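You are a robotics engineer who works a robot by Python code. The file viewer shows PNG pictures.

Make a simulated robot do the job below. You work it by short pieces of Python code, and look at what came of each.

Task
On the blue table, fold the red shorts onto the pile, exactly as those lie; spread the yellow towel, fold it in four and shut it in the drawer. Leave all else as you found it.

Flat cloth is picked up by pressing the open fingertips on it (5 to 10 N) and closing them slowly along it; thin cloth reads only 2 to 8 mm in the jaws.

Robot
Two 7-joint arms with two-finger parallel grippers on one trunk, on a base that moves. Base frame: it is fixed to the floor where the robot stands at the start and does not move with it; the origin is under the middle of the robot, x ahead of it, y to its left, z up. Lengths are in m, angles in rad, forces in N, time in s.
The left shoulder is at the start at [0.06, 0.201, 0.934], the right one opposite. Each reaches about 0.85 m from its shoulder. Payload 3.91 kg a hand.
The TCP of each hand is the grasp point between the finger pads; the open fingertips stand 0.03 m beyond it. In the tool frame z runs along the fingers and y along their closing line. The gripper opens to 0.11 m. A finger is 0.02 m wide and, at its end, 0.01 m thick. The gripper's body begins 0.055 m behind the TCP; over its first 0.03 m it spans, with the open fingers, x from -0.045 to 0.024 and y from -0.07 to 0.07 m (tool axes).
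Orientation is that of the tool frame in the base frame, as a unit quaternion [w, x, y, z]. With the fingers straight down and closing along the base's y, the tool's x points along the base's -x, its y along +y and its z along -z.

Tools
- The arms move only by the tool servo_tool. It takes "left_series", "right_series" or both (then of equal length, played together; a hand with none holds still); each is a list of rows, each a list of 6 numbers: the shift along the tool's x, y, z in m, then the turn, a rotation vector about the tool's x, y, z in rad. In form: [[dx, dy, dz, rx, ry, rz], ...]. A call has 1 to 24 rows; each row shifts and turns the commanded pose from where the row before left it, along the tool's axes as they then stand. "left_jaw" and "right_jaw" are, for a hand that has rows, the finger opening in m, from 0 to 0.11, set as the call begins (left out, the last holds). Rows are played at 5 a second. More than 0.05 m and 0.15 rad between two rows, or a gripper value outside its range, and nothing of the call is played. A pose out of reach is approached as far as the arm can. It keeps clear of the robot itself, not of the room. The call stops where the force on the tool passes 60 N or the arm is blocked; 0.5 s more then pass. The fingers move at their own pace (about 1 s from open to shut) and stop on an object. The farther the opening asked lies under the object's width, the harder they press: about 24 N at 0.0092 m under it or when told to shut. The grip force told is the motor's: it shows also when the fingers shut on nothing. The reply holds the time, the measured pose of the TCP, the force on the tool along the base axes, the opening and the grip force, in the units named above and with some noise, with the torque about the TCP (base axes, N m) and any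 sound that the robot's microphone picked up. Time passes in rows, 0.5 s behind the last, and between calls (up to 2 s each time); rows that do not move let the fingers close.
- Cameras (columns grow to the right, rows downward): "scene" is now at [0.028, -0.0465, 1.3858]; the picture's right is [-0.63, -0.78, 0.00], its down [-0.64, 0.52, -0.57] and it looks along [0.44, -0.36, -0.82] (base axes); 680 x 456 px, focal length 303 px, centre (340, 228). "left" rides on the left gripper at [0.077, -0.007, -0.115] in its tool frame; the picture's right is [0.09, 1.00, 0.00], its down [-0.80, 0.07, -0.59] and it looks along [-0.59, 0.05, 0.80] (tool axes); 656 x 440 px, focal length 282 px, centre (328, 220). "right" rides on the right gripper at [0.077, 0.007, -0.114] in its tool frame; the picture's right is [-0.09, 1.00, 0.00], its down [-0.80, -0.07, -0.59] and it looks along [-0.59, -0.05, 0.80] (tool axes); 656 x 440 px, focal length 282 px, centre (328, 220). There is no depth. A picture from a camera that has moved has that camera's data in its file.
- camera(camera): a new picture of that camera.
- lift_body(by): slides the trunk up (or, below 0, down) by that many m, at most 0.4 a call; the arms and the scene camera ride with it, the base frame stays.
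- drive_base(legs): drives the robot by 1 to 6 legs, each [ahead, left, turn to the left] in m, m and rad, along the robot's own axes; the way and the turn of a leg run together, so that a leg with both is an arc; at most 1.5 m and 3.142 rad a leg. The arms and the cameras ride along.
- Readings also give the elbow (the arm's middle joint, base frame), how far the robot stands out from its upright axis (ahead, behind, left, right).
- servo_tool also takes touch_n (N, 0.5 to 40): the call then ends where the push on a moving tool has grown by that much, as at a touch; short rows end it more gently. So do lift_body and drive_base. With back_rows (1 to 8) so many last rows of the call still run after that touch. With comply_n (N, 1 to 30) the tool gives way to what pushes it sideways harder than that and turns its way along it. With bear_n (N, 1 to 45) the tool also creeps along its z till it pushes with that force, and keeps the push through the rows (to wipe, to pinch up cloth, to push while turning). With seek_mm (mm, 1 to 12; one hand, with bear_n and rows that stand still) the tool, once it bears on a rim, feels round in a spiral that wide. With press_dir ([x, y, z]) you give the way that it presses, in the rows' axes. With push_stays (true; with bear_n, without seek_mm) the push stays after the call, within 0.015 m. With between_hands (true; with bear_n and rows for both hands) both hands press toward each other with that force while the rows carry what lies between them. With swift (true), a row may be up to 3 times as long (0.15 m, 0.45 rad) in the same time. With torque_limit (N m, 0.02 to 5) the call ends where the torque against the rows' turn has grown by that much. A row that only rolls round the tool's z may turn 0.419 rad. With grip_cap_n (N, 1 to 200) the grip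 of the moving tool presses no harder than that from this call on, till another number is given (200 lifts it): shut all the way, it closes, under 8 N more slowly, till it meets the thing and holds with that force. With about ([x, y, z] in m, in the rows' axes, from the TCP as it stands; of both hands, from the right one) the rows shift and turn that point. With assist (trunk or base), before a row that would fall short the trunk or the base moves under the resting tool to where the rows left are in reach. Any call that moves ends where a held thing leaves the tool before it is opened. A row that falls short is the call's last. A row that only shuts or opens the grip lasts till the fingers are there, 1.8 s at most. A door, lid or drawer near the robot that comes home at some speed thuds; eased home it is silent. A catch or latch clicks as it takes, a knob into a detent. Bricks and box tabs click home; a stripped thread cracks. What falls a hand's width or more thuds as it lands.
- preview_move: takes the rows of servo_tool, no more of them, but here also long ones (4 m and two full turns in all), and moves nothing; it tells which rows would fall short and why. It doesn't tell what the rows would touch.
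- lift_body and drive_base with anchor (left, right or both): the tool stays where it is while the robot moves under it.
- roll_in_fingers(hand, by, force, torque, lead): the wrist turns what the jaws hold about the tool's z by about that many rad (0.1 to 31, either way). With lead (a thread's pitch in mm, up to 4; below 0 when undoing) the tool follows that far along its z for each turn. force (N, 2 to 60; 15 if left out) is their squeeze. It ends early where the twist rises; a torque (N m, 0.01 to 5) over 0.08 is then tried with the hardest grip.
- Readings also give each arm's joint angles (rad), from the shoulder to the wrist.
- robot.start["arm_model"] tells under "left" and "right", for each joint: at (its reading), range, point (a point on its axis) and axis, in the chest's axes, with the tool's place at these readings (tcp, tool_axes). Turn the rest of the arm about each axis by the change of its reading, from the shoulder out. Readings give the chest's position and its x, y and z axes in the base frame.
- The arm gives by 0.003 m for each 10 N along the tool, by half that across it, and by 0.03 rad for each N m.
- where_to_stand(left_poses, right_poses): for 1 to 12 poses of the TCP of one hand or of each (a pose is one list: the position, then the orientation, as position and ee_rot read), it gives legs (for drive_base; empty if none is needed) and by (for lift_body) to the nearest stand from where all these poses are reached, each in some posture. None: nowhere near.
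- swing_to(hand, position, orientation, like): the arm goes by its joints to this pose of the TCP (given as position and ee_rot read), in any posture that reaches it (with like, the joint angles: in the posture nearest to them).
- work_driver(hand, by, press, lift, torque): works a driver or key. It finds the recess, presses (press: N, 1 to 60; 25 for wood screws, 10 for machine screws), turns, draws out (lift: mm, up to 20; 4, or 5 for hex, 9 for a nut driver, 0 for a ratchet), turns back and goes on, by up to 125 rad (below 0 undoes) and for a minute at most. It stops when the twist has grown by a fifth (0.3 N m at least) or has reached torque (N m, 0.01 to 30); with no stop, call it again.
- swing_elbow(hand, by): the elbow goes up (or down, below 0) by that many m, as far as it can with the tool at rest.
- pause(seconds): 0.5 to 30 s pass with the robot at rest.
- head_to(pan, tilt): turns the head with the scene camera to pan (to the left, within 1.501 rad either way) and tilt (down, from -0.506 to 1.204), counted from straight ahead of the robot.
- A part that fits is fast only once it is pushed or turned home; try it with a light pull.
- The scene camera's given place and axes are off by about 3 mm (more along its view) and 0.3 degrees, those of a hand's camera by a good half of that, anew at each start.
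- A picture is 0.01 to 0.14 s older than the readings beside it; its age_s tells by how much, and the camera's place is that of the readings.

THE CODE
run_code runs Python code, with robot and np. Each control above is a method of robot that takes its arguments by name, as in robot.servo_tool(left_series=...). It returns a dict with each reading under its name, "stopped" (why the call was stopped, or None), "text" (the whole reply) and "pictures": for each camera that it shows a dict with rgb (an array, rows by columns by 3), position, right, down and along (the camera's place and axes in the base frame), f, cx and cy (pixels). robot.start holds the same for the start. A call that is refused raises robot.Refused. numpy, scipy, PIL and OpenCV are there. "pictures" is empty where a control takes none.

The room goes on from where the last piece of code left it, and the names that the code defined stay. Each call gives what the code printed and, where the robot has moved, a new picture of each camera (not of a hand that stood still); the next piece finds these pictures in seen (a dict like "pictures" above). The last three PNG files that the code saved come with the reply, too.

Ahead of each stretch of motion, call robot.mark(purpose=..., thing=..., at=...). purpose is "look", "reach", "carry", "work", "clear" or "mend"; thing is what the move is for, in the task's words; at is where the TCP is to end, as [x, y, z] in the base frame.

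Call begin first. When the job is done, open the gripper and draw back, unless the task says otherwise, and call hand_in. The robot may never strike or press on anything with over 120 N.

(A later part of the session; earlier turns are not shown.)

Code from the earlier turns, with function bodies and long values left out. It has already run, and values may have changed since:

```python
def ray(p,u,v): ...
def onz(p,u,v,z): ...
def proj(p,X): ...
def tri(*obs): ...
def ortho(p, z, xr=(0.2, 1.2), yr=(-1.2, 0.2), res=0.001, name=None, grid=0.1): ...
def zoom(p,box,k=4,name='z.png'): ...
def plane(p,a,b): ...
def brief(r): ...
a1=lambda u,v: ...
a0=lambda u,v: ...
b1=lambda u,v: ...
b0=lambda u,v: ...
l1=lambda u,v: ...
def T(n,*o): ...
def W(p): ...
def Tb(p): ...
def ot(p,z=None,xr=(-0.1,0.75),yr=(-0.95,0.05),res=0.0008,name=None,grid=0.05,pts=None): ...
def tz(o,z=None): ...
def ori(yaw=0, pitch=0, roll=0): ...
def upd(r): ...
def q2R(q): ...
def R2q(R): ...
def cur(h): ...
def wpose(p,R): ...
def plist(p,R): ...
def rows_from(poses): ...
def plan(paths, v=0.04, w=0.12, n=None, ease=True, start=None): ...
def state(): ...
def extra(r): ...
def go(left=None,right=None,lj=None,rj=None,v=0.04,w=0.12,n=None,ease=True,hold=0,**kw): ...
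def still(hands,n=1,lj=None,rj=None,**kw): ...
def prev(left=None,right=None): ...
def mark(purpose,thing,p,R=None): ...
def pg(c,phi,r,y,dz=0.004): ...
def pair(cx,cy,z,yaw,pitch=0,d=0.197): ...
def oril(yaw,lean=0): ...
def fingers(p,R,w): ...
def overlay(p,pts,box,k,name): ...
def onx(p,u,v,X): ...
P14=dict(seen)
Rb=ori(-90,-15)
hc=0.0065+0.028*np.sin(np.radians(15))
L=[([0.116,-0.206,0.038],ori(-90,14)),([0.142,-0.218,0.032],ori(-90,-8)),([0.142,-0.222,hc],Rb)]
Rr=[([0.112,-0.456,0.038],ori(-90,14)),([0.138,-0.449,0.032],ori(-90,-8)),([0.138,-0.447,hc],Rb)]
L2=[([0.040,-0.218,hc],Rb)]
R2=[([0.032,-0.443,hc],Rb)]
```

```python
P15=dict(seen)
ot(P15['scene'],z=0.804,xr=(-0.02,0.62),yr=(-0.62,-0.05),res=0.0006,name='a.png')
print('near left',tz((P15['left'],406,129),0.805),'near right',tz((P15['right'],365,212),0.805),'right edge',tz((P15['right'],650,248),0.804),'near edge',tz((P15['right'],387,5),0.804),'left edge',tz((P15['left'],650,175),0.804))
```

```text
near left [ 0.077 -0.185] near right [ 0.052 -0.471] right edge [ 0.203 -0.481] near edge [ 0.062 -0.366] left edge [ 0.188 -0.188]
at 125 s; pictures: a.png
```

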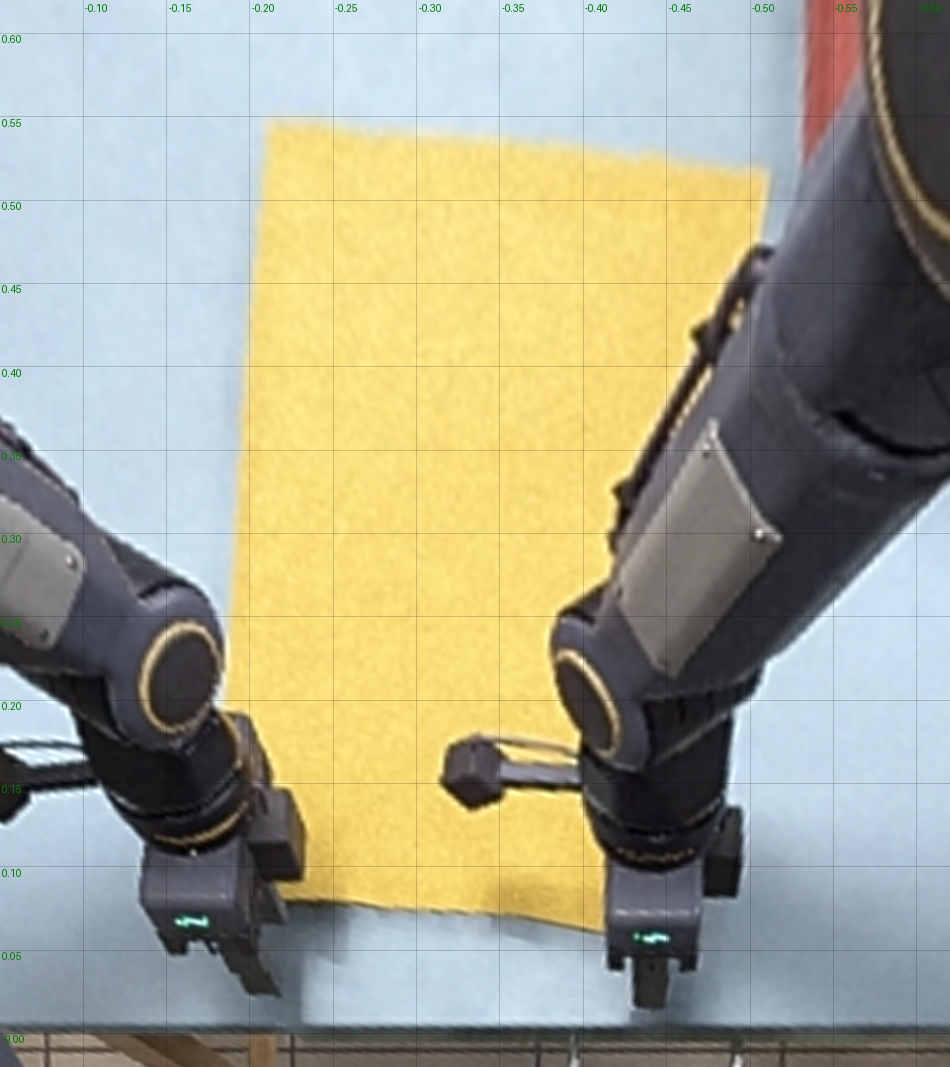

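```python
Rt=ori(-95)
L=[([0.05,-0.218,0.06],ori(-90,-12)),([0.19,-0.222,0.11],ori(-93,-4)),([0.307,-0.225,0.085],Rt)]
Rr=[([0.042,-0.444,0.06],ori(-90,-12)),([0.175,-0.46,0.11],ori(-93,-4)),([0.2835,-0.470,0.085],Rt)]
mark("reach","yellow towel",[0.2835,-0.470,0.004])
r=go(left=L,right=Rr,lj=0.06,rj=0.06,v=0.035)
```

```text
> left joints allow a turn about the tool's z of: [1.92, -5.236]
  > right joints allow a turn about the tool's z of: [1.745, -5.585]
left tip [ 0.3068 -0.2247  0.0846] z [-0.01 -0.   -1.  ] x [ 0.09  1.   -0.01] F [-0.1  0.5 -0.2] w 0.0594 g 0.0 q [0.02, 0.87, 0.06, 1.46, -0.52, 0.9, -1.29]
right tip [ 0.2837 -0.4701  0.0839] z [-0.01  0.01 -1.  ] x [0.09 1.   0.  ] F [-0.  -0.1 -0.2] w 0.0598 g 0.1 q [-0.42, 0.98, -0.2, 1.46, -0.22, 0.84, 2.12]
base [-0.24  -0.416] hd -0.3 chest z 1.1135 t 127.5 stopped None
at 127 s; pictures: scene, right, left
```

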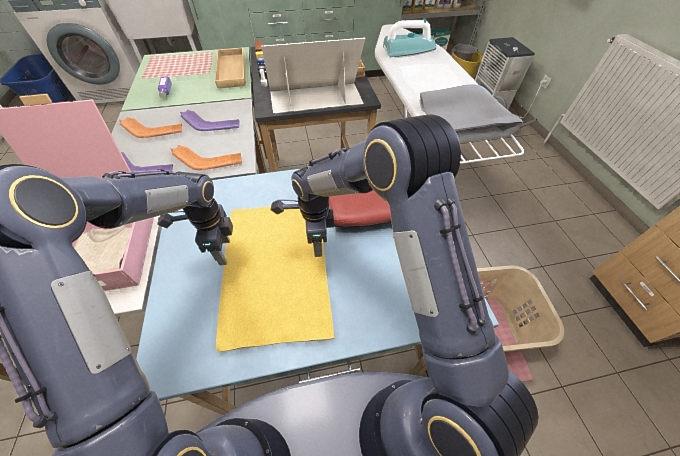

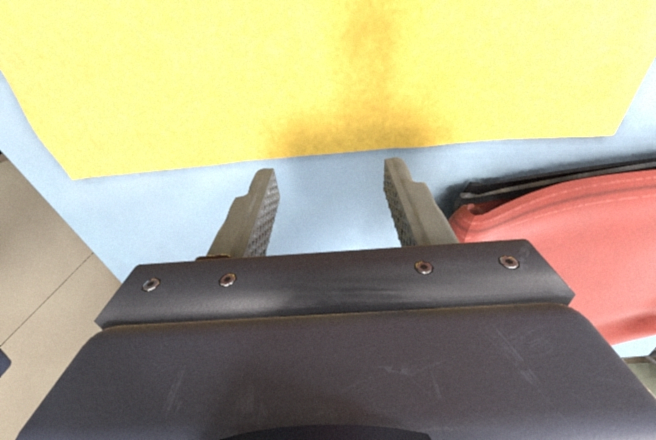

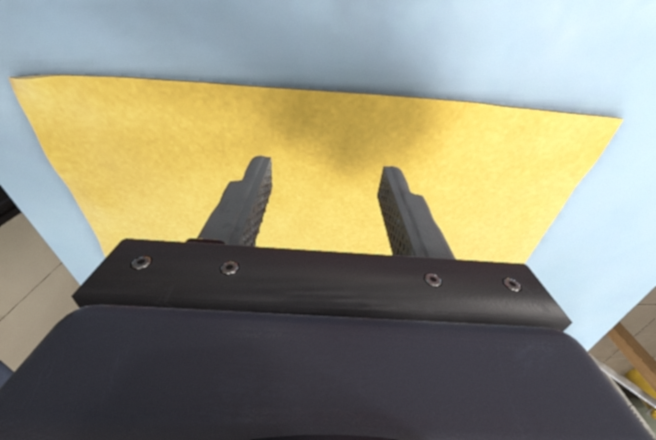

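```python
P16=dict(seen)
z=0.8045
NL=tz((P16['left'],9,78),z);FL=tz((P16['left'],623,119),z);NR=tz((P16['right'],73,180),z);FR=tz((P16['right'],615,135),z)
print(NL,FL,NR,FR,np.linalg.norm(FL-NL),np.linalg.norm(FR-NR),np.linalg.norm(FL-FR),np.linalg.norm(NL-NR))
print('mid',(NL+FL)/2,(NR+FR)/2,'edge at mid',tz((P16['left'],335,92),z),tz((P16['right'],330,153),z))
S=P16['scene']
sc=[tz((S,*uv),z) for uv in [(216,350.5),(231.5,209.5),(334,338.5)]];print(sc)
ot(S,z=z,xr=(-0.02,0.62),yr=(-0.62,-0.05),res=0.0006,name='a.png')
```

```text
[ 0.076 -0.186] [ 0.535 -0.215] [ 0.048 -0.475] [ 0.51  -0.513] 0.4599152095767219 0.46356013633616083 0.2990468190768797 0.29035323314886646
mid [ 0.3055 -0.2005] [ 0.279 -0.494] edge at mid [ 0.312 -0.195] [ 0.281 -0.489]
[array([ 0.086, -0.181]), array([ 0.548, -0.212]), array([ 0.056, -0.468])]
at 127 s; pictures: a.png
```

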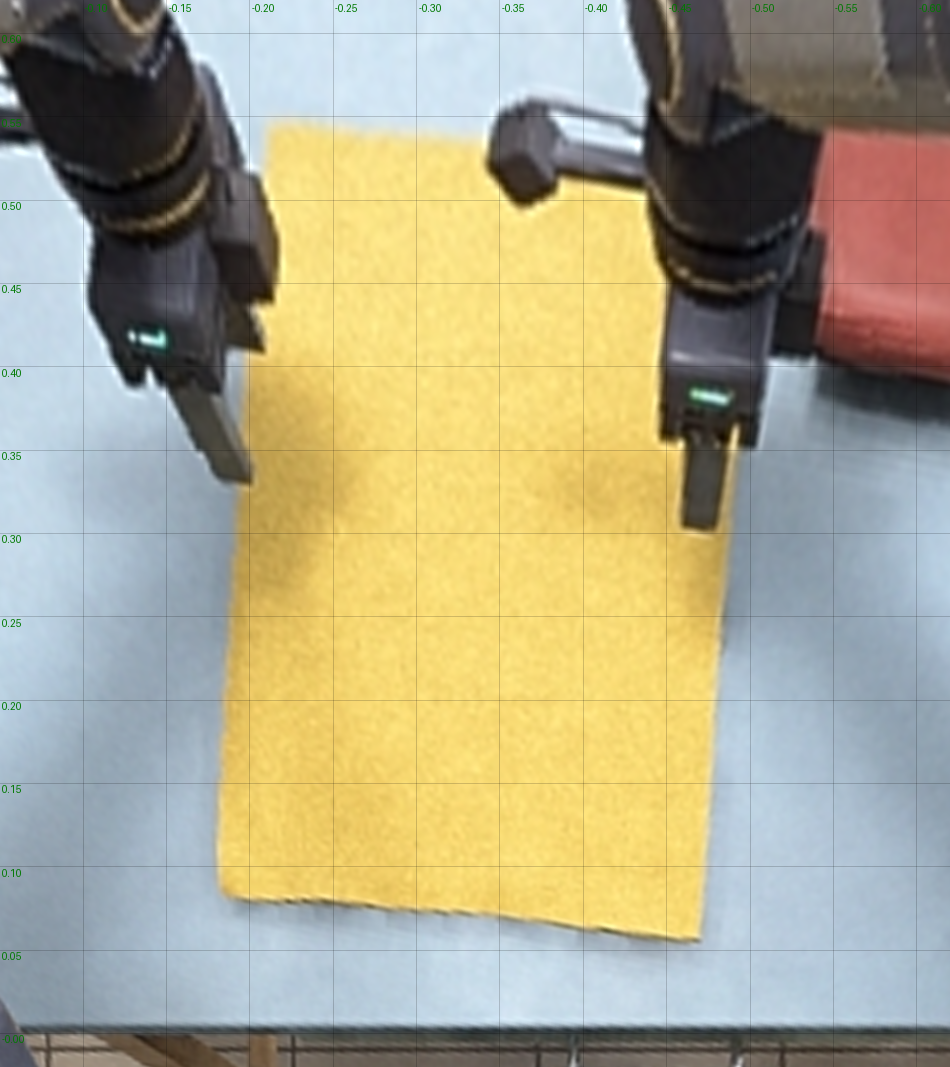

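```python
r=go(left=[([0.304,-0.223,0.013],Rt)],right=[([0.2825,-0.461,0.013],Rt)],lj=0.066,rj=0.066,v=0.025)
mark("work","yellow towel",[0.2825,-0.461,0.004])
r=still(['left','right'],n=5,bear_n=7)
r=still(['left','right'],n=6,lj=0.0,rj=0.0,bear_n=7,grip_cap_n=7.8)
r=still(['left','right'],n=1,lj=0.0,rj=0.0,grip_cap_n=200)
```

```text
> left joints allow a turn about the tool's z of: [2.094, -5.236]
  > right joints allow a turn about the tool's z of: [1.571, -5.585]
left tip [ 0.3049 -0.2229  0.012 ] z [ 0.  0. -1.] x [0.09 1.   0.  ] F [ 0.1  0.5 -0.1] w 0.0655 g 0.1 q [0.04, 1.01, 0.02, 1.45, -0.56, 0.74, -1.26]
right tip [ 0.2824 -0.4615  0.0129] z [ 0.  0. -1.] x [0.09 1.   0.  ] F [-0.1 -0.2 -0.1] w 0.0657 g 0.1 q [-0.4, 1.14, -0.21, 1.44, -0.22, 0.7, 2.13]
base [-0.24  -0.416] hd -0.3 chest z 1.1135 t 129.1 stopped None
  > left joints allow a turn about the tool's z of: [2.094, -5.236]
  > right joints allow a turn about the tool's z of: [1.571, -5.585]
left tip [ 0.3047 -0.2228  0.0038] z [ 0.  0. -1.] x [0.09 1.   0.  ] F [-1.1  0.5  8.7] w 0.0655 g 0.6 q [0.05, 1.03, 0.02, 1.45, -0.57, 0.73, -1.26]
right tip [ 0.2829 -0.461   0.0048] z [ 0.  0. -1.] x [0.08 1.   0.  ] F [ 0.5 -0.2  8. ] w 0.0657 g 0.0 q [-0.4, 1.16, -0.22, 1.42, -0.22, 0.68, 2.13]
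base [-0.24  -0.416] hd -0.3 chest z 1.1139 t 130.3 stopped None
  > left joints allow a turn about the tool's z of: [2.094, -5.236]
  > right joints allow a turn about the tool's z of: [1.571, -5.585]
left tip [ 0.3048 -0.2227  0.0038] z [ 0.01  0.   -1.  ] x [0.08 1.   0.  ] F [-1.6  0.4  6.6] w 0.0059 g 8.5 q [0.05, 1.03, 0.01, 1.45, -0.57, 0.72, -1.25]
right tip [ 0.2829 -0.4606  0.0046] z [ 0.01  0.   -1.  ] x [0.09 1.   0.  ] F [-0.4 -0.2  8.6] w 0.0059 g 8.3 q [-0.41, 1.16, -0.22, 1.43, -0.22, 0.68, 2.14]
base [-0.24  -0.416] hd -0.3 chest z 1.1136 t 136.7 stopped None
  > left joints allow a turn about the tool's z of: [2.094, -5.236]
  > right joints allow a turn about the tool's z of: [1.571, -5.585]
left tip [ 0.3048 -0.2228  0.0038] z [ 0.01  0.   -1.  ] x [0.09 1.   0.  ] F [-1.3  1.2  6.6] w 0.0048 g 24.4 q [0.05, 1.03, 0.02, 1.45, -0.57, 0.72, -1.25]
right tip [ 0.2829 -0.4605  0.0047] z [ 0.01  0.   -1.  ] x [0.09 1.   0.  ] F [-0.4 -0.4  6.7] w 0.0048 g 23.4 q [-0.41, 1.16, -0.22, 1.43, -0.22, 0.68, 2.14]
base [-0.24  -0.416] hd -0.3 chest z 1.1135 t 137.4 stopped None
at 137 s; pictures: scene, right, left
```

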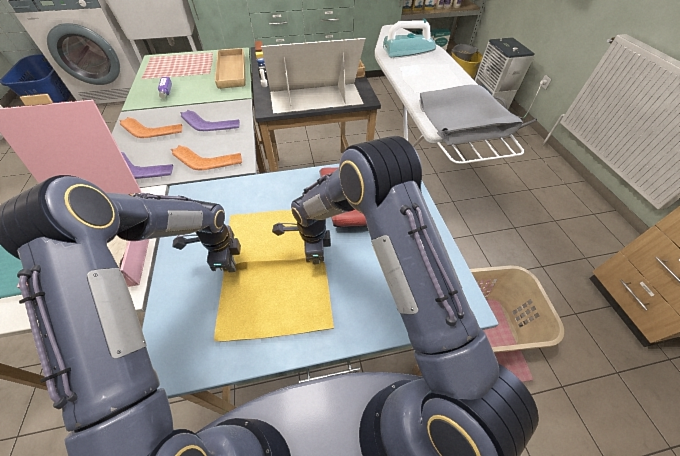

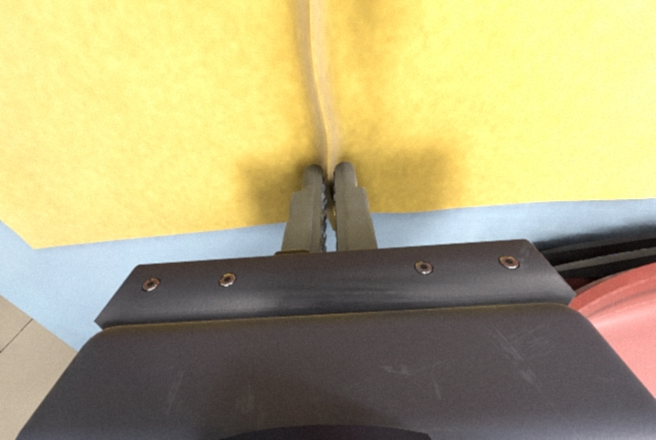

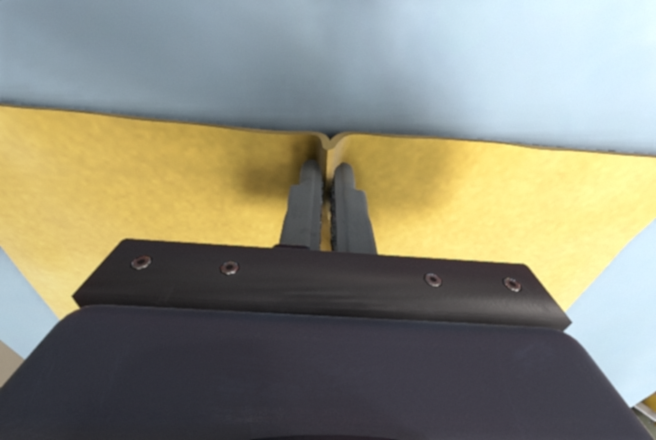

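```python
D=0.239
Wp=[pair(0.295,-0.342,0.12,-95,0,D),pair(0.32,-0.341,0.222,-93,10,D),pair(0.425,-0.34,0.228,-90,32,D)]
L=[w[0] for w in Wp];Rr=[w[1] for w in Wp]
mark("work","yellow towel",[0.215,-0.46,0.022],ori(-90,48))
r=go(left=L,right=Rr,v=0.022,w=0.08)
```

```text
> left joints allow a turn about the tool's z of: [2.094, -5.236]
  > right joints allow a turn about the tool's z of: [1.745, -5.585]
left tip [ 0.426  -0.2208  0.2244] z [ 0.53  0.   -0.85] x [0. 1. 0.] F [-0.1  0.6 -0.4] w 0.0044 g 24.3 q [-0.09, 0.68, 0.0, 1.43, -0.68, 0.58, -1.09]
right tip [ 0.4252 -0.4592  0.2236] z [ 0.53 -0.   -0.85] x [-0.    1.   -0.01] F [-0.8  1.1 -0.4] w 0.0044 g 24.2 q [-0.58, 0.88, -0.35, 1.3, -0.4, 0.61, 2.16]
base [-0.24  -0.416] hd -0.3 chest z 1.1137 t 141.4 stopped None
at 142 s; pictures: scene, right, left
```

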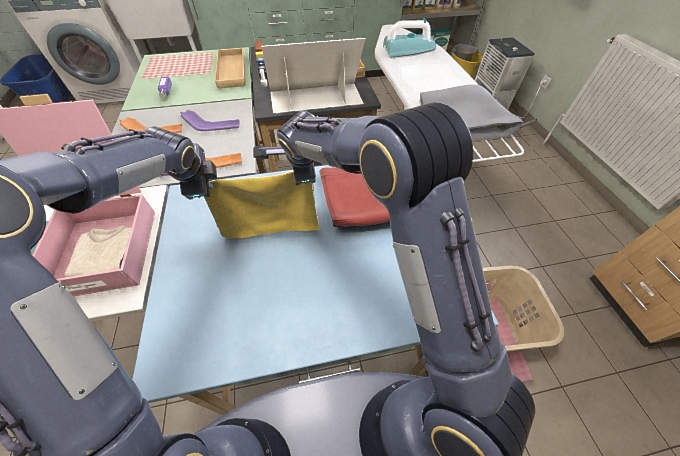

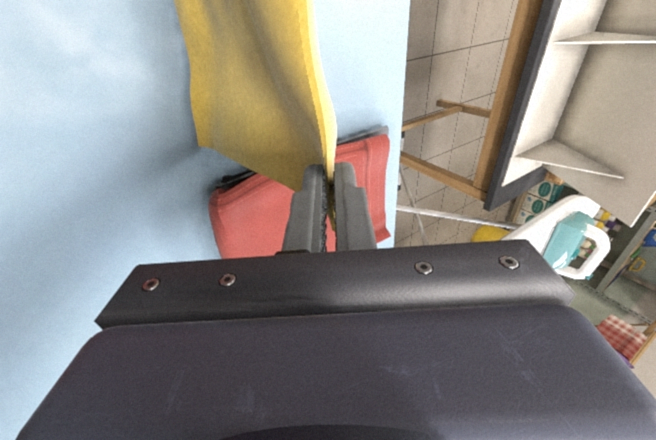

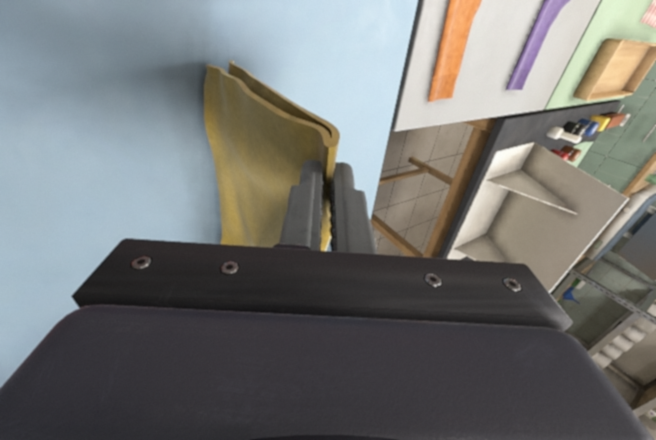

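```python
Wp=[pair(0.395,-0.34,0.192,-90,38,D),pair(0.30,-0.34,0.108,-90,45,D),pair(0.208,-0.34,0.023,-90,48,D)]
L=[w[0] for w in Wp];Rr=[w[1] for w in Wp]
prev(left=L,right=Rr)
r=go(left=L,right=Rr,v=0.022,w=0.08)
mark("clear","yellow towel",[0.18,-0.46,0.05],ori(-90,40))
r=still(['left','right'],n=1,lj=0.03,rj=0.03)
```

```text
every row is in reach
  > left joints allow a turn about the tool's z of: [0.0, -6.283]
  > right joints allow a turn about the tool's z of: [3.142, 0.0]
left tip [ 0.2072 -0.2214  0.0235] z [ 0.74  0.   -0.67] x [-0.  1.  0.] F [ 0.1  0.6 -0.1] w 0.0044 g 24.1 q [-0.08, 1.05, -0.26, 2.36, 0.06, -1.11, -1.72]
right tip [ 0.2083 -0.4588  0.0234] z [ 0.74 -0.   -0.67] x [0. 1. 0.] F [-0.8  1.8 -0.5] w 0.0044 g 23.8 q [-1.32, 1.58, -0.79, 2.2, 0.17, -0.6, 2.59]
base [-0.24  -0.416] hd -0.3 chest z 1.1141 t 148.3 stopped None
  > left joints allow a turn about the tool's z of: [0.0, -6.283]
  > right joints allow a turn about the tool's z of: [3.142, 0.0]
left tip [ 0.2069 -0.2212  0.0237] z [ 0.74 -0.   -0.67] x [-0.  1. -0.] F [0.1 0.9 0.2] w 0.0304 g 0.1 q [-0.08, 1.05, -0.26, 2.36, 0.06, -1.1, -1.72]
right tip [ 0.2084 -0.4588  0.0231] z [ 0.74 -0.   -0.67] x [ 0.  1. -0.] F [-0.9  1.6 -0.4] w 0.0304 g 0.0 q [-1.33, 1.59, -0.79, 2.19, 0.18, -0.6, 2.59]
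base [-0.24  -0.416] hd -0.3 chest z 1.1141 t 149.2 stopped None
at 149 s; pictures: scene, right, left
```

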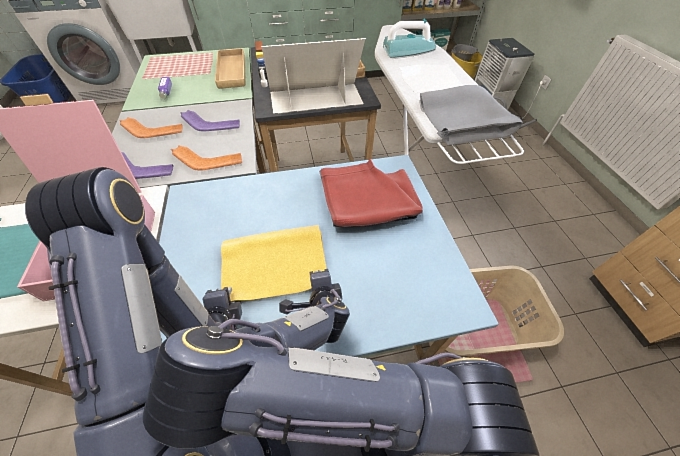

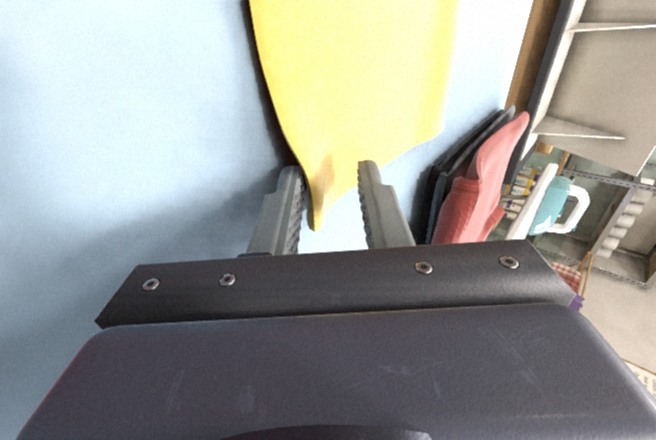

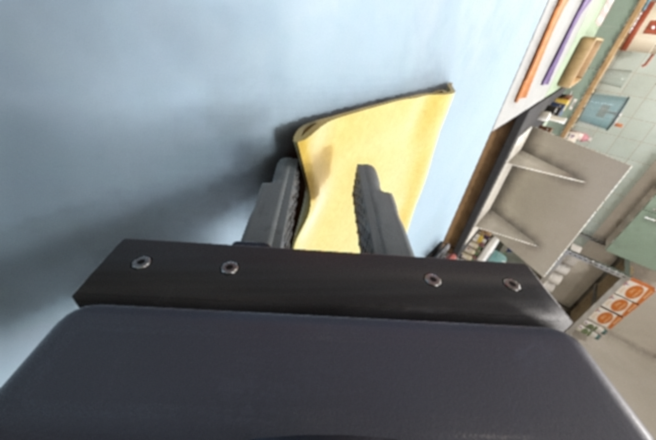

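```python
P17=dict(seen)
print('far left',tz((P17['left'],453,88),0.806),'far right',tz((P17['right'],443,132),0.808))
ot(P17['scene'],z=0.808,xr=(0.1,0.5),yr=(-0.56,-0.12),res=0.0005,name='a.png')
b1_=[pair(0.178,-0.34,0.034,-90,40,D),pair(0.172,-0.34,0.085,-90,22,D)]
for name,Lt,Rt_ in [('left far',[([0.30,-0.25,0.12],ori(-50,6)),([0.392,-0.34,0.07],ori(0)),([0.392,-0.34,0.005],ori(0))],[([0.19,-0.41,0.11],ori(-50,6)),([0.218,-0.34,0.07],ori(0)),([0.218,-0.34,0.005],ori(0))]),
    ('right far',[([0.19,-0.26,0.11],ori(-50,6)),([0.218,-0.34,0.07],ori(0)),([0.218,-0.34,0.005],ori(0))],[([0.30,-0.44,0.12],ori(-50,6)),([0.392,-0.34,0.07],ori(0)),([0.392,-0.34,0.005],ori(0))])]:
    print(name);prev(left=[w[0] for w in b1_]+Lt,right=[w[1] for w in b1_]+Rt_)
```

```text
far left [ 0.409 -0.194] far right [ 0.411 -0.5  ]
left far
left hand would fall short: row 16 (row 16: the arm would meet the other arm; short by 0.012 m and 0.07 rad; another posture of the arm reaches the last pose; with assist the robot looks for a place from which the rows are in reach)
right hand would fall short: row 16 (row 16: the arm would meet the other arm; short by 0.008 m and 0.07 rad; another posture of the arm reaches the last pose; with assist the robot looks for a place from which the rows are in reach)
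right far
every row is in reach
at 150 s; pictures: scene, a.png
```

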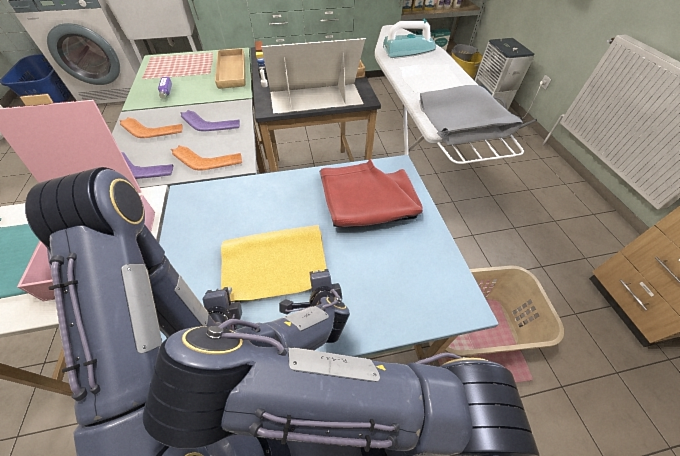

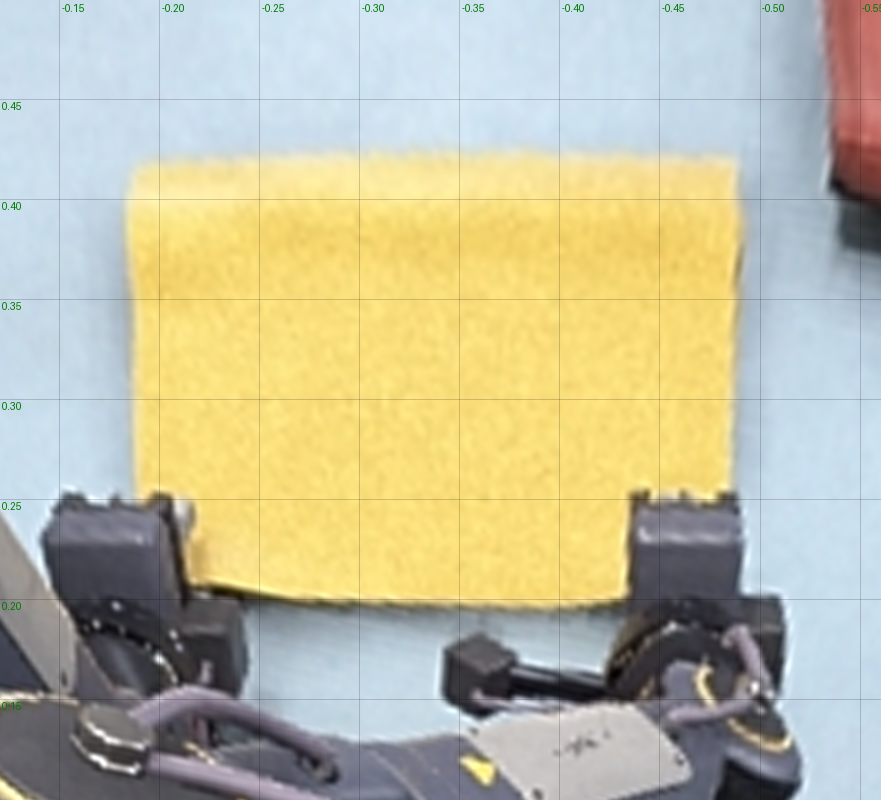

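```python
zoom(P17['left'],(380,65,480,135),12,'a.png')
zoom(P17['right'],(370,60,490,190),8,'b.png')
zoom(P17['left'],(270,70,470,190),6,'c.png')
```

```text
at 150 s; pictures: a.png, b.png, c.png
```

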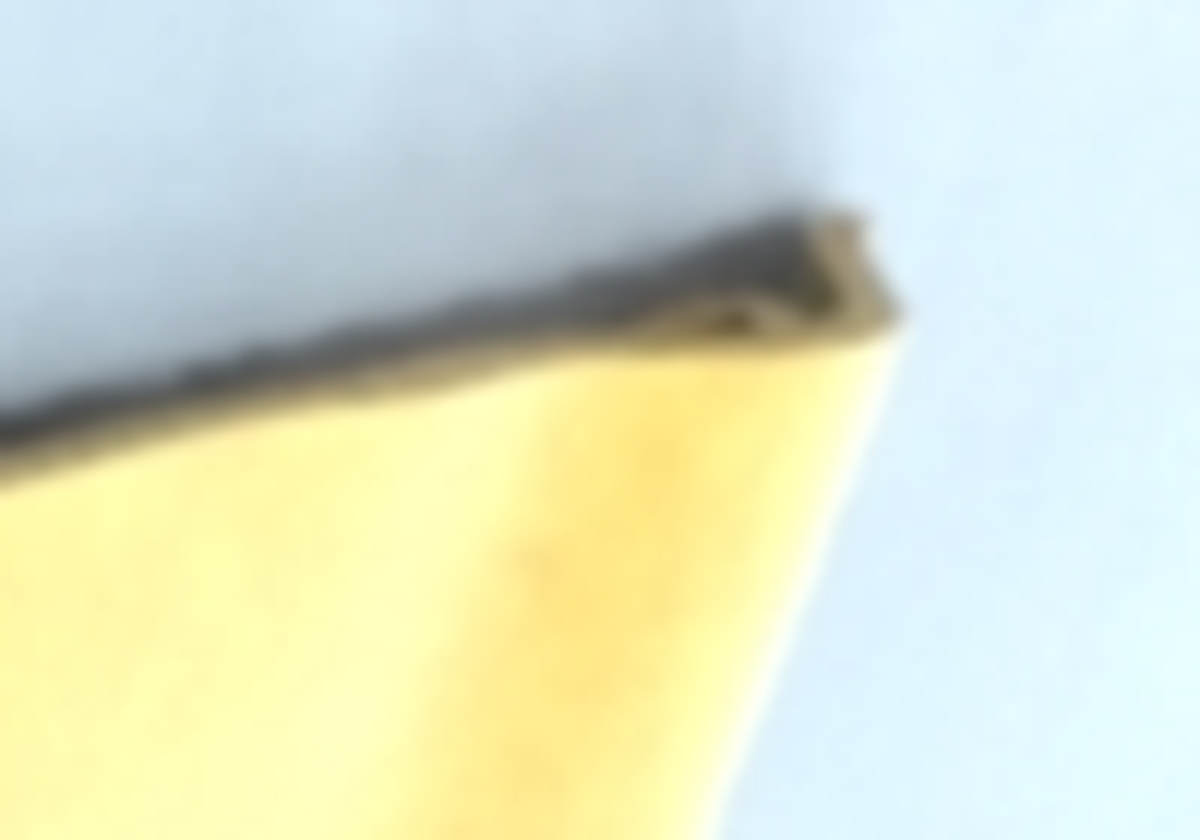

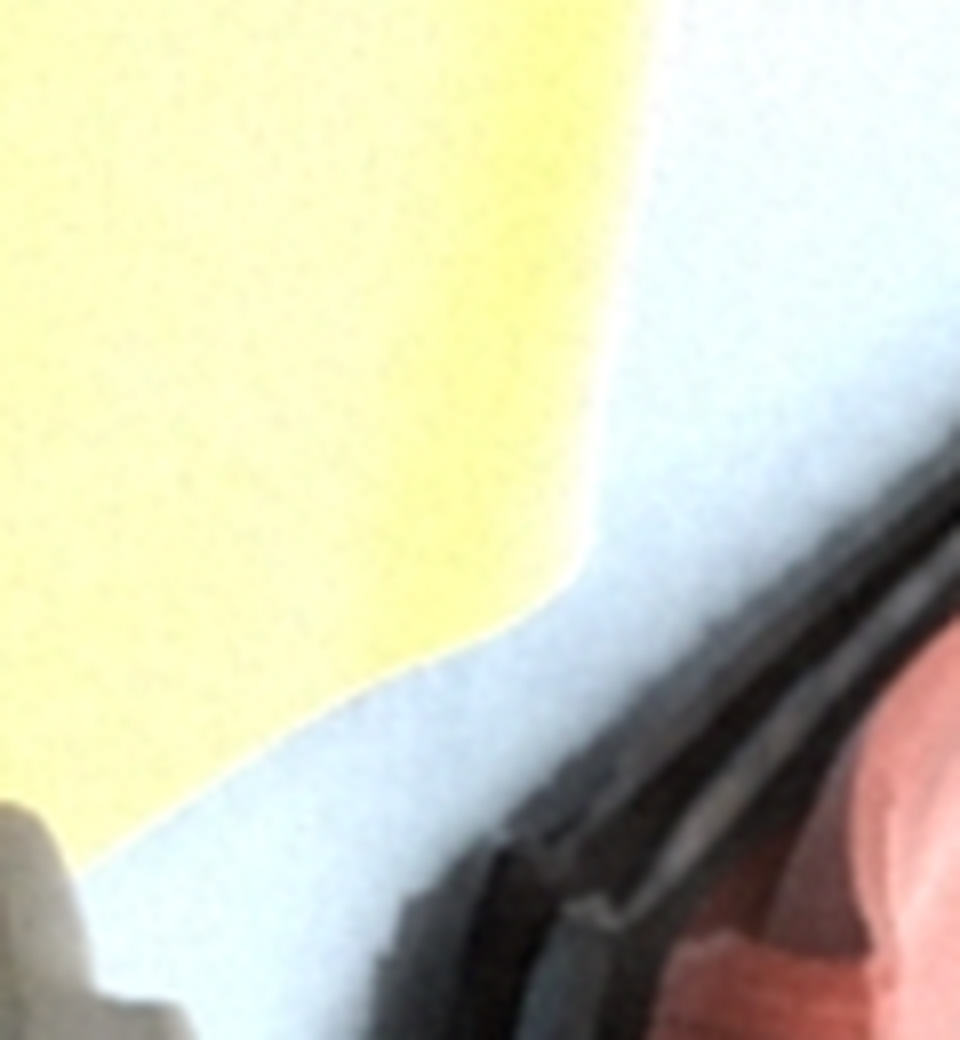

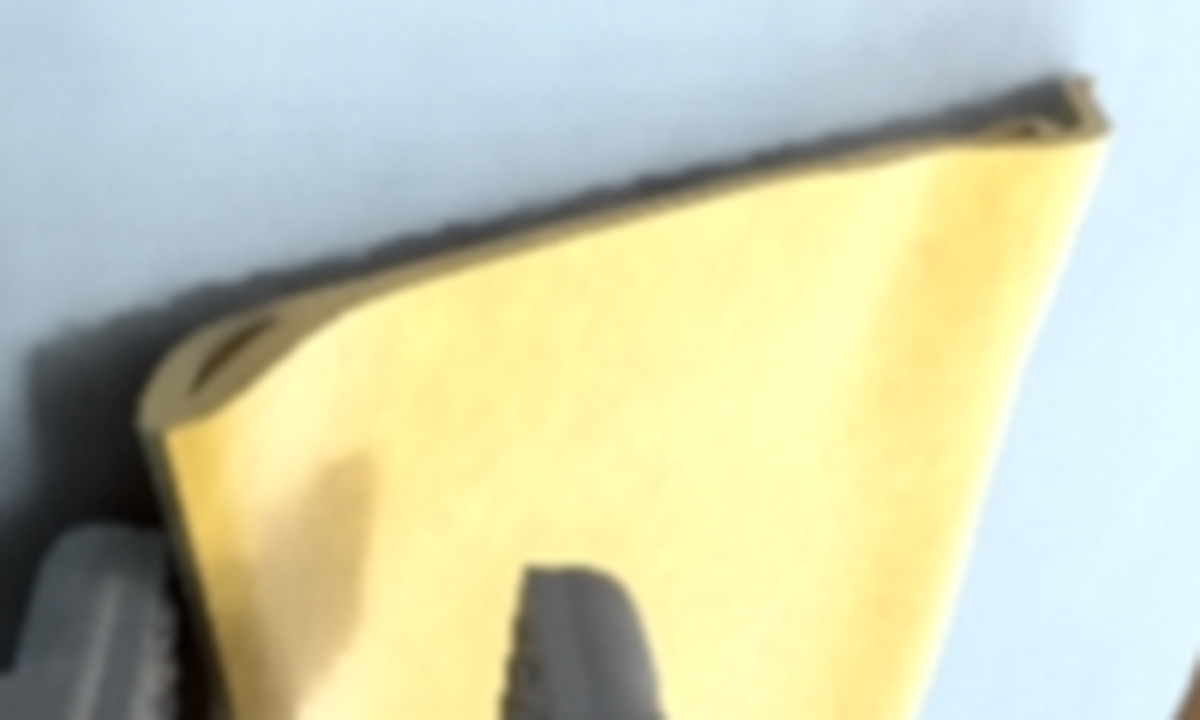

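```python
Wp=[pair(0.192,-0.34,0.030,-90,34,D),pair(0.194,-0.34,0.026,-90,10,D),pair(0.197,-0.34,0.015,-90,-8,D)]
L=[w[0] for w in Wp];Rr=[w[1] for w in Wp]
prev(left=L,right=Rr)
mark("mend","yellow towel",[0.147,-0.46,0.01])
r=go(left=L,right=Rr,v=0.02,w=0.12)
r=still(['left','right'],n=3,bear_n=4)
pl,Rl=cur('left');pr,Rr_=cur('right')
r=go(left=[(pl-[0.05,0,0],Rl)],right=[(pr-[0.05,0,0],Rr_)],n=6,bear_n=4)
```

```text
every row is in reach
  > left joints allow a turn about the tool's z of: [2.269, -5.411]
  > right joints allow a turn about the tool's z of: [1.745, -5.76]
left tip [ 0.1973 -0.2203  0.0146] z [-0.14 -0.   -0.99] x [ 0.  1. -0.] F [ 0.2  0.7 -0.1] w 0.0304 g 0.0 q [-0.41, 1.01, -0.62, 1.77, 0.29, 0.63, -1.79]
right tip [ 0.1966 -0.4595  0.0156] z [-0.15  0.01 -0.99] x [0.   1.   0.01] F [ 0.2 -0.7 -0.2] w 0.0304 g 0.0 q [-0.38, 1.06, -0.11, 1.65, -0.28, 0.71, 2.14]
base [-0.24  -0.416] hd -0.3 chest z 1.1139 t 152.0 stopped None
  > left joints allow a turn about the tool's z of: [2.269, -5.411]
  > right joints allow a turn about the tool's z of: [1.745, -5.76]
left tip [ 0.1972 -0.2207  0.0112] z [-0.13  0.   -0.99] x [0. 1. 0.] F [0.4 1.2 1.5] w 0.0304 g 0.3 q [-0.4, 1.01, -0.61, 1.77, 0.29, 0.62, -1.79]
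right tip [ 0.1965 -0.4595  0.0115] z [-0.14  0.01 -0.99] x [0.   1.   0.01] F [-0.  -0.2  2.6] w 0.0304 g 0.0 q [-0.38, 1.07, -0.11, 1.65, -0.28, 0.7, 2.14]
base [-0.24  -0.416] hd -0.3 chest z 1.114 t 152.9 stopped None
  > left joints allow a turn about the tool's z of: [2.269, -5.585]
  > right joints allow a turn about the tool's z of: [1.745, -5.934]
left tip [ 0.1467 -0.2208  0.0118] z [-0.13  0.   -0.99] x [0. 1. 0.] F [0.8 0.7 1. ] w 0.0304 g 0.1 q [-0.42, 0.95, -0.6, 1.96, 0.28, 0.48, -1.8]
right tip [ 0.1467 -0.4593  0.0125] z [-0.14  0.01 -0.99] x [0.   1.   0.01] F [ 0.8 -0.8  1. ] w 0.0307 g 0.4 q [-0.45, 1.02, -0.14, 1.83, -0.28, 0.57, 2.2]
base [-0.24  -0.416] hd -0.3 chest z 1.1139 t 154.5 stopped None
at 155 s; pictures: scene, right, left
```

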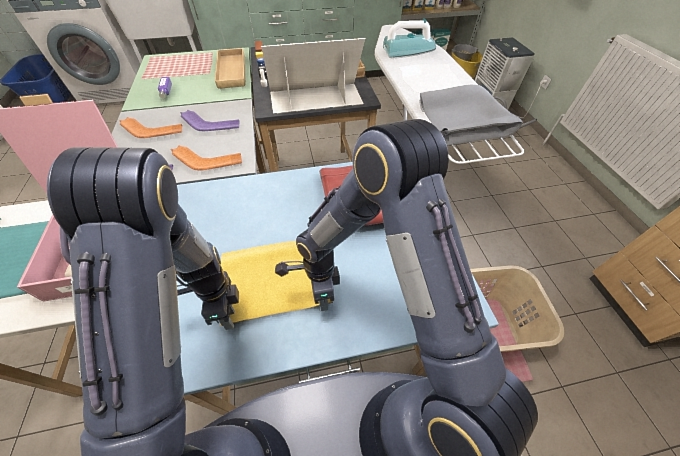

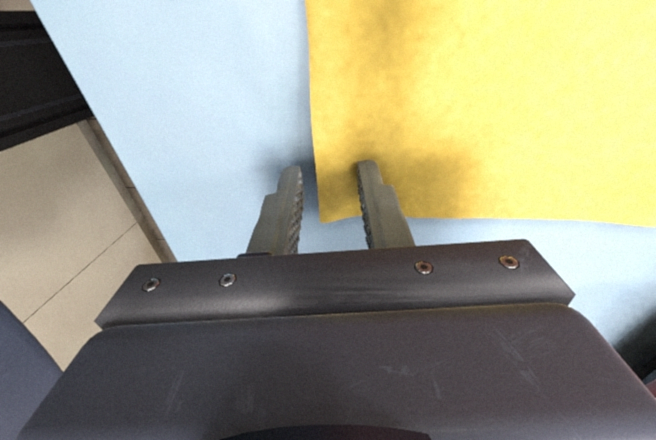

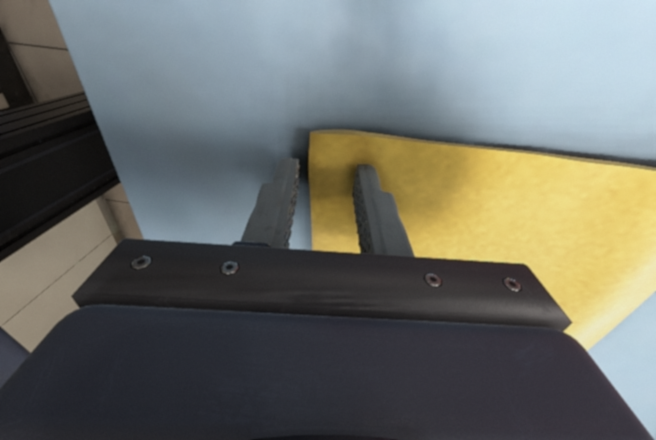

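```python
P18=dict(seen)
ot(P18['scene'],z=0.808,xr=(0.1,0.5),yr=(-0.56,-0.12),res=0.0005,name='a.png')
zoom(P18['left'],(500,130,656,360),5,'b.png')
print(tz((P18['left'],310,132),0.81),tz((P18['left'],650,166),0.808),tz((P18['left'],590,347),0.808),tz((P18['left'],655,292),0.808),tz((P18['right'],320,222),0.81),tz((P18['right'],650,225),0.808))
```

```text
[ 0.135 -0.195] [ 0.304 -0.191] [ 0.365 -0.338] [ 0.365 -0.271] [ 0.137 -0.493] [ 0.324 -0.494]
at 155 s; pictures: a.png, b.png
```

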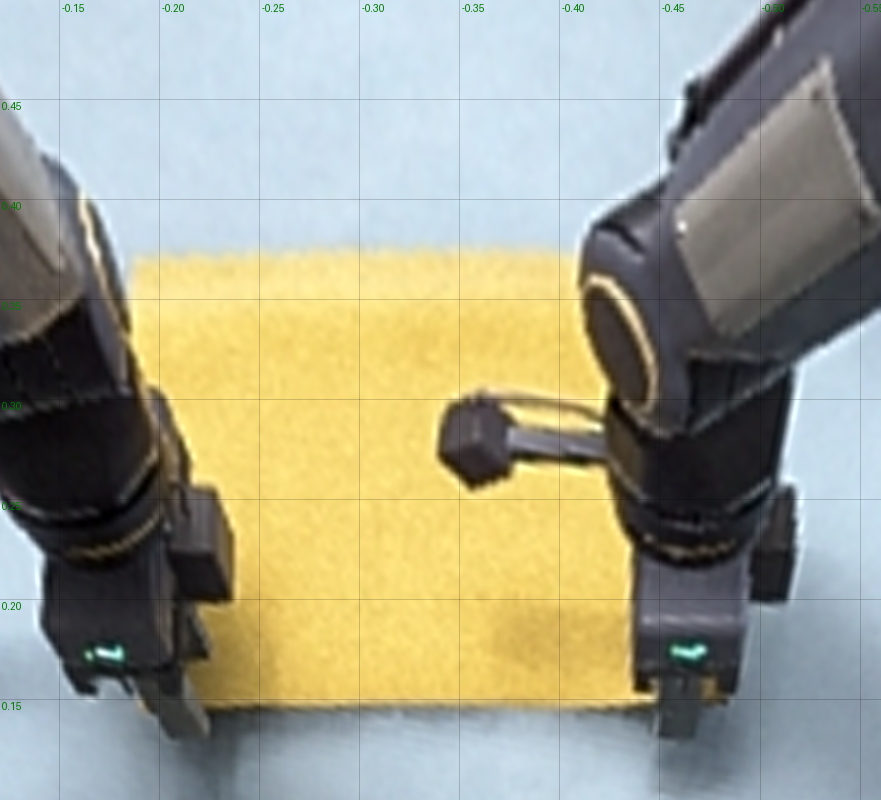

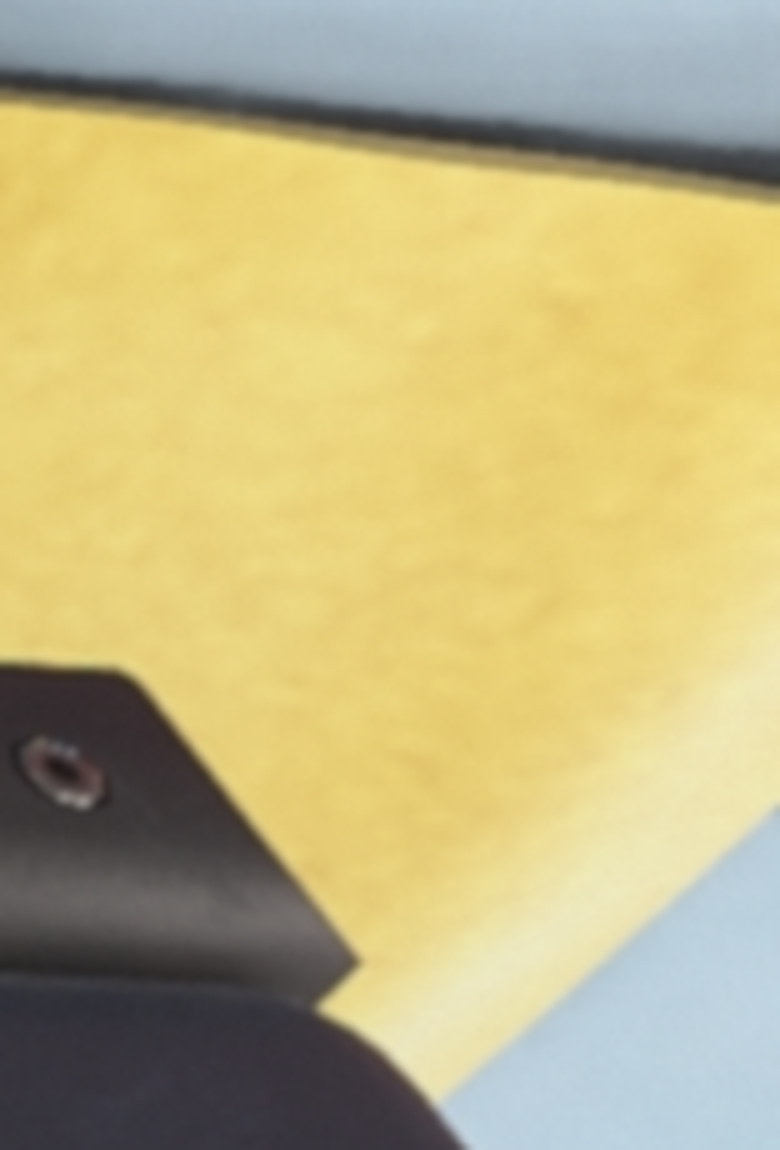

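```python
mark("reach","yellow towel",[0.338,-0.343,0.007])
L=[([0.152,-0.222,0.05],ori(-88,-6)),([0.16,-0.245,0.085],ori(-68,0))]
Rr=[([0.16,-0.46,0.05],ori(-88,-6)),([0.27,-0.45,0.085],ori(-68,0))]
r=go(left=L,right=Rr,lj=0.066,rj=0.066,v=0.03)
```

```text
> left joints allow a turn about the tool's z of: [2.793, -5.061]
  > right joints allow a turn about the tool's z of: [2.094, -5.236]
left tip [ 0.1607 -0.2458  0.0838] z [-0.  0. -1.] x [-0.37  0.93  0.  ] F [0.3 0.8 0. ] w 0.0655 g 0.0 q [-0.71, 0.81, -0.79, 2.04, 0.39, 0.54, -1.44]
right tip [ 0.2695 -0.4495  0.0845] z [-0. -0. -1.] x [-0.37  0.93 -0.  ] F [-0.1 -0.3 -0.4] w 0.0655 g 0.0 q [-0.39, 0.98, -0.07, 1.48, -0.37, 0.85, 1.81]
base [-0.24  -0.416] hd -0.3 chest z 1.1142 t 157.1 stopped None
at 157 s; pictures: scene, right, left
```

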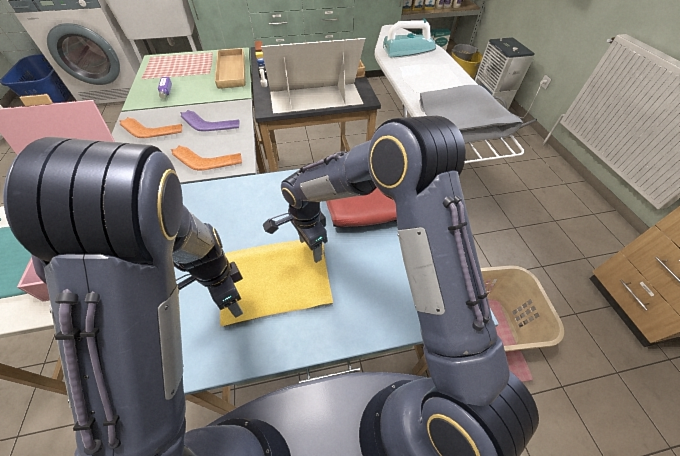

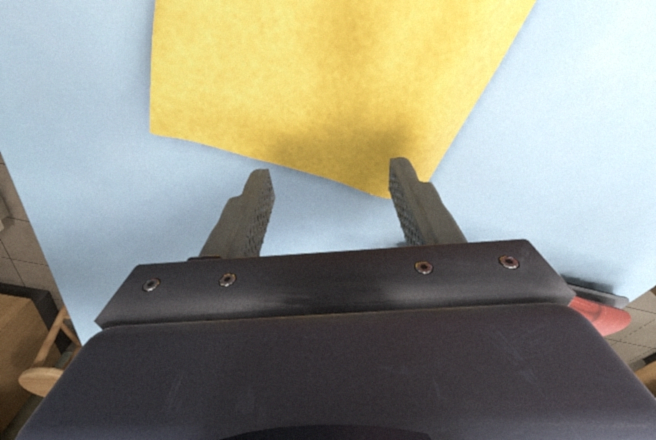

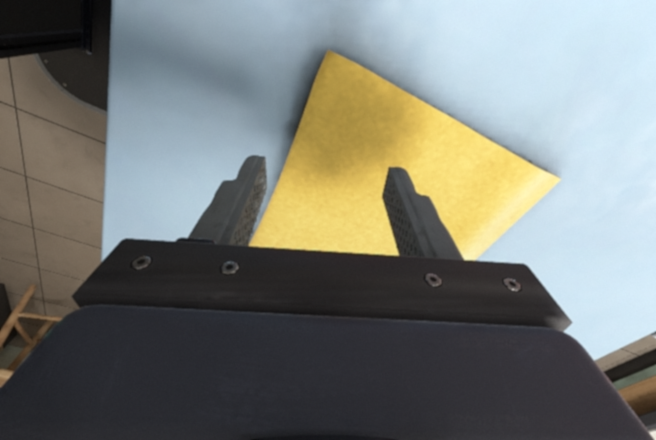

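```python
P19=dict(seen)
zoom(P19['left'],(450,110,590,260),7,'a.png')
ot(P19['scene'],z=0.808,xr=(0.1,0.45),yr=(-0.56,-0.12),res=0.0005,name='b.png')
z=0.808
print(tz((P19['left'],329,49),z),tz((P19['left'],561,179),z),tz((P19['right'],149,134),z),tz((P19['right'],388,198),z),tz((P19['right'],535,0),z),tz((P19['right'],430,178),z),tz((P19['right'],156,0),z))
```

```text
[ 0.136 -0.195] [ 0.36 -0.19] [ 0.132 -0.493] [ 0.34  -0.493] [ 0.367 -0.334] [ 0.366 -0.463] [ 0.142 -0.402]
at 157 s; pictures: a.png, b.png
```

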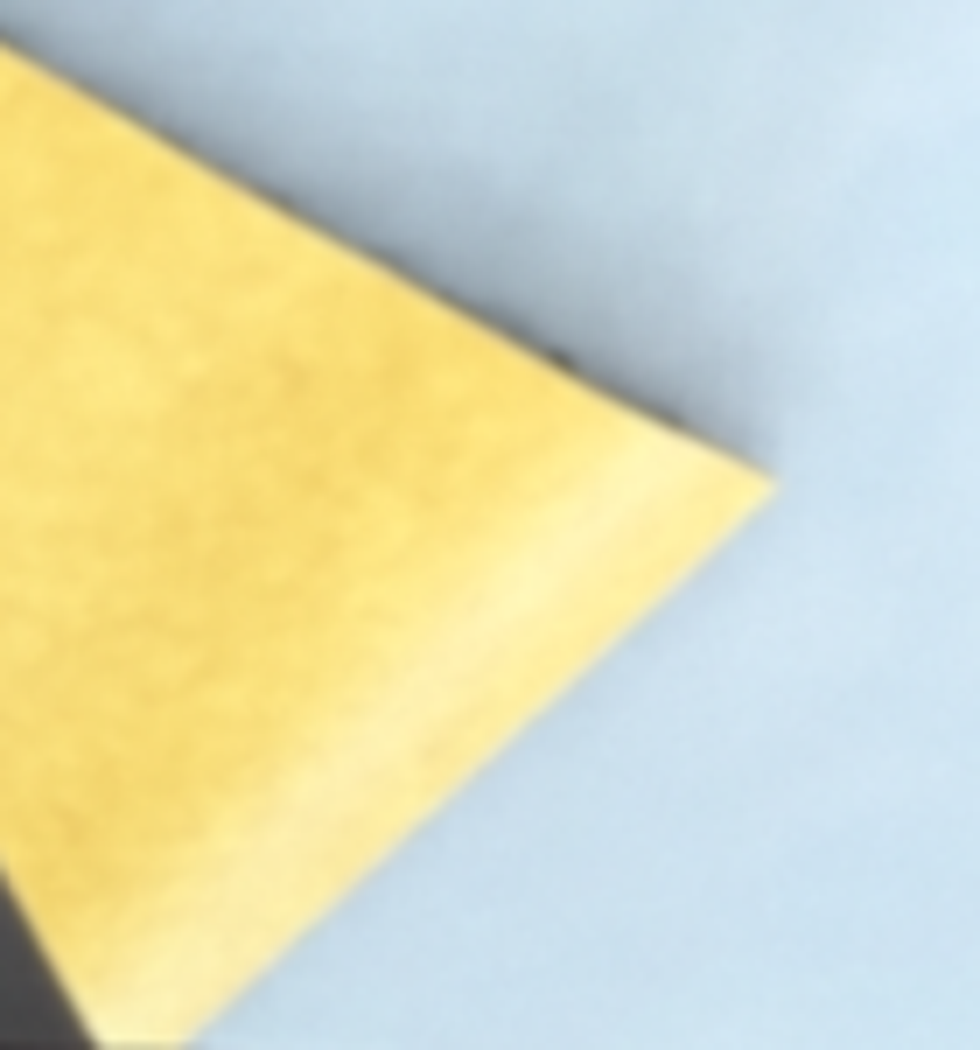

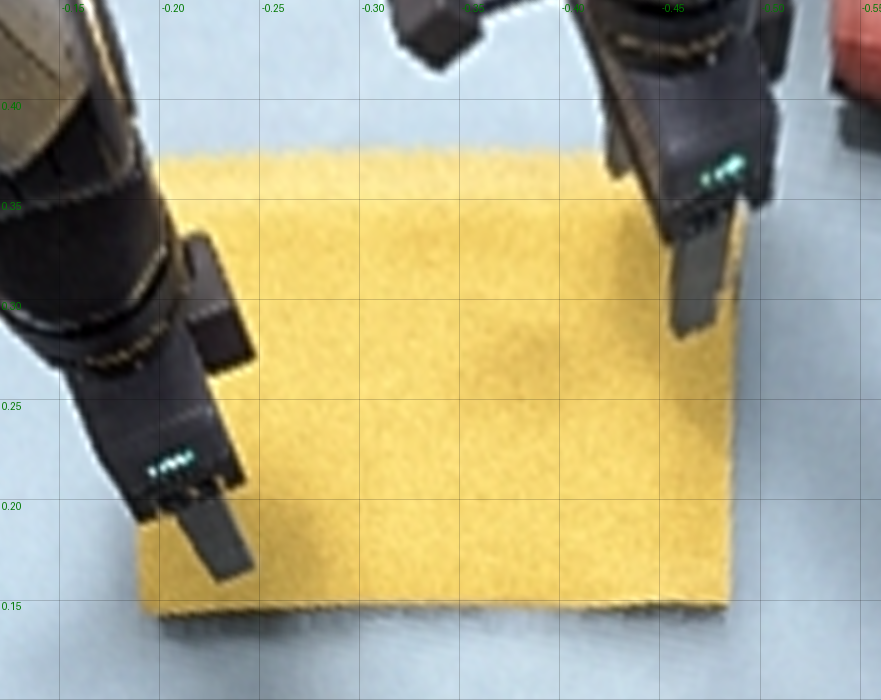

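```python
RL=oril(0,20);RR=oril(0,0)
pl=np.array([0.168,-0.3435,0.010]);pr=np.array([0.301,-0.3425,0.007])
L=[([0.150,-0.31,0.07],oril(-28,14)),(pl-0.03*RL[:,2],RL)]
Rr=[([0.298,-0.385,0.07],oril(-28,0)),(pr-0.03*RR[:,2],RR)]
prev(left=L+[(pl,RL)],right=Rr+[(pr,RR)])
```

```text
every row is in reach
at 157 s; pictures: scene
```

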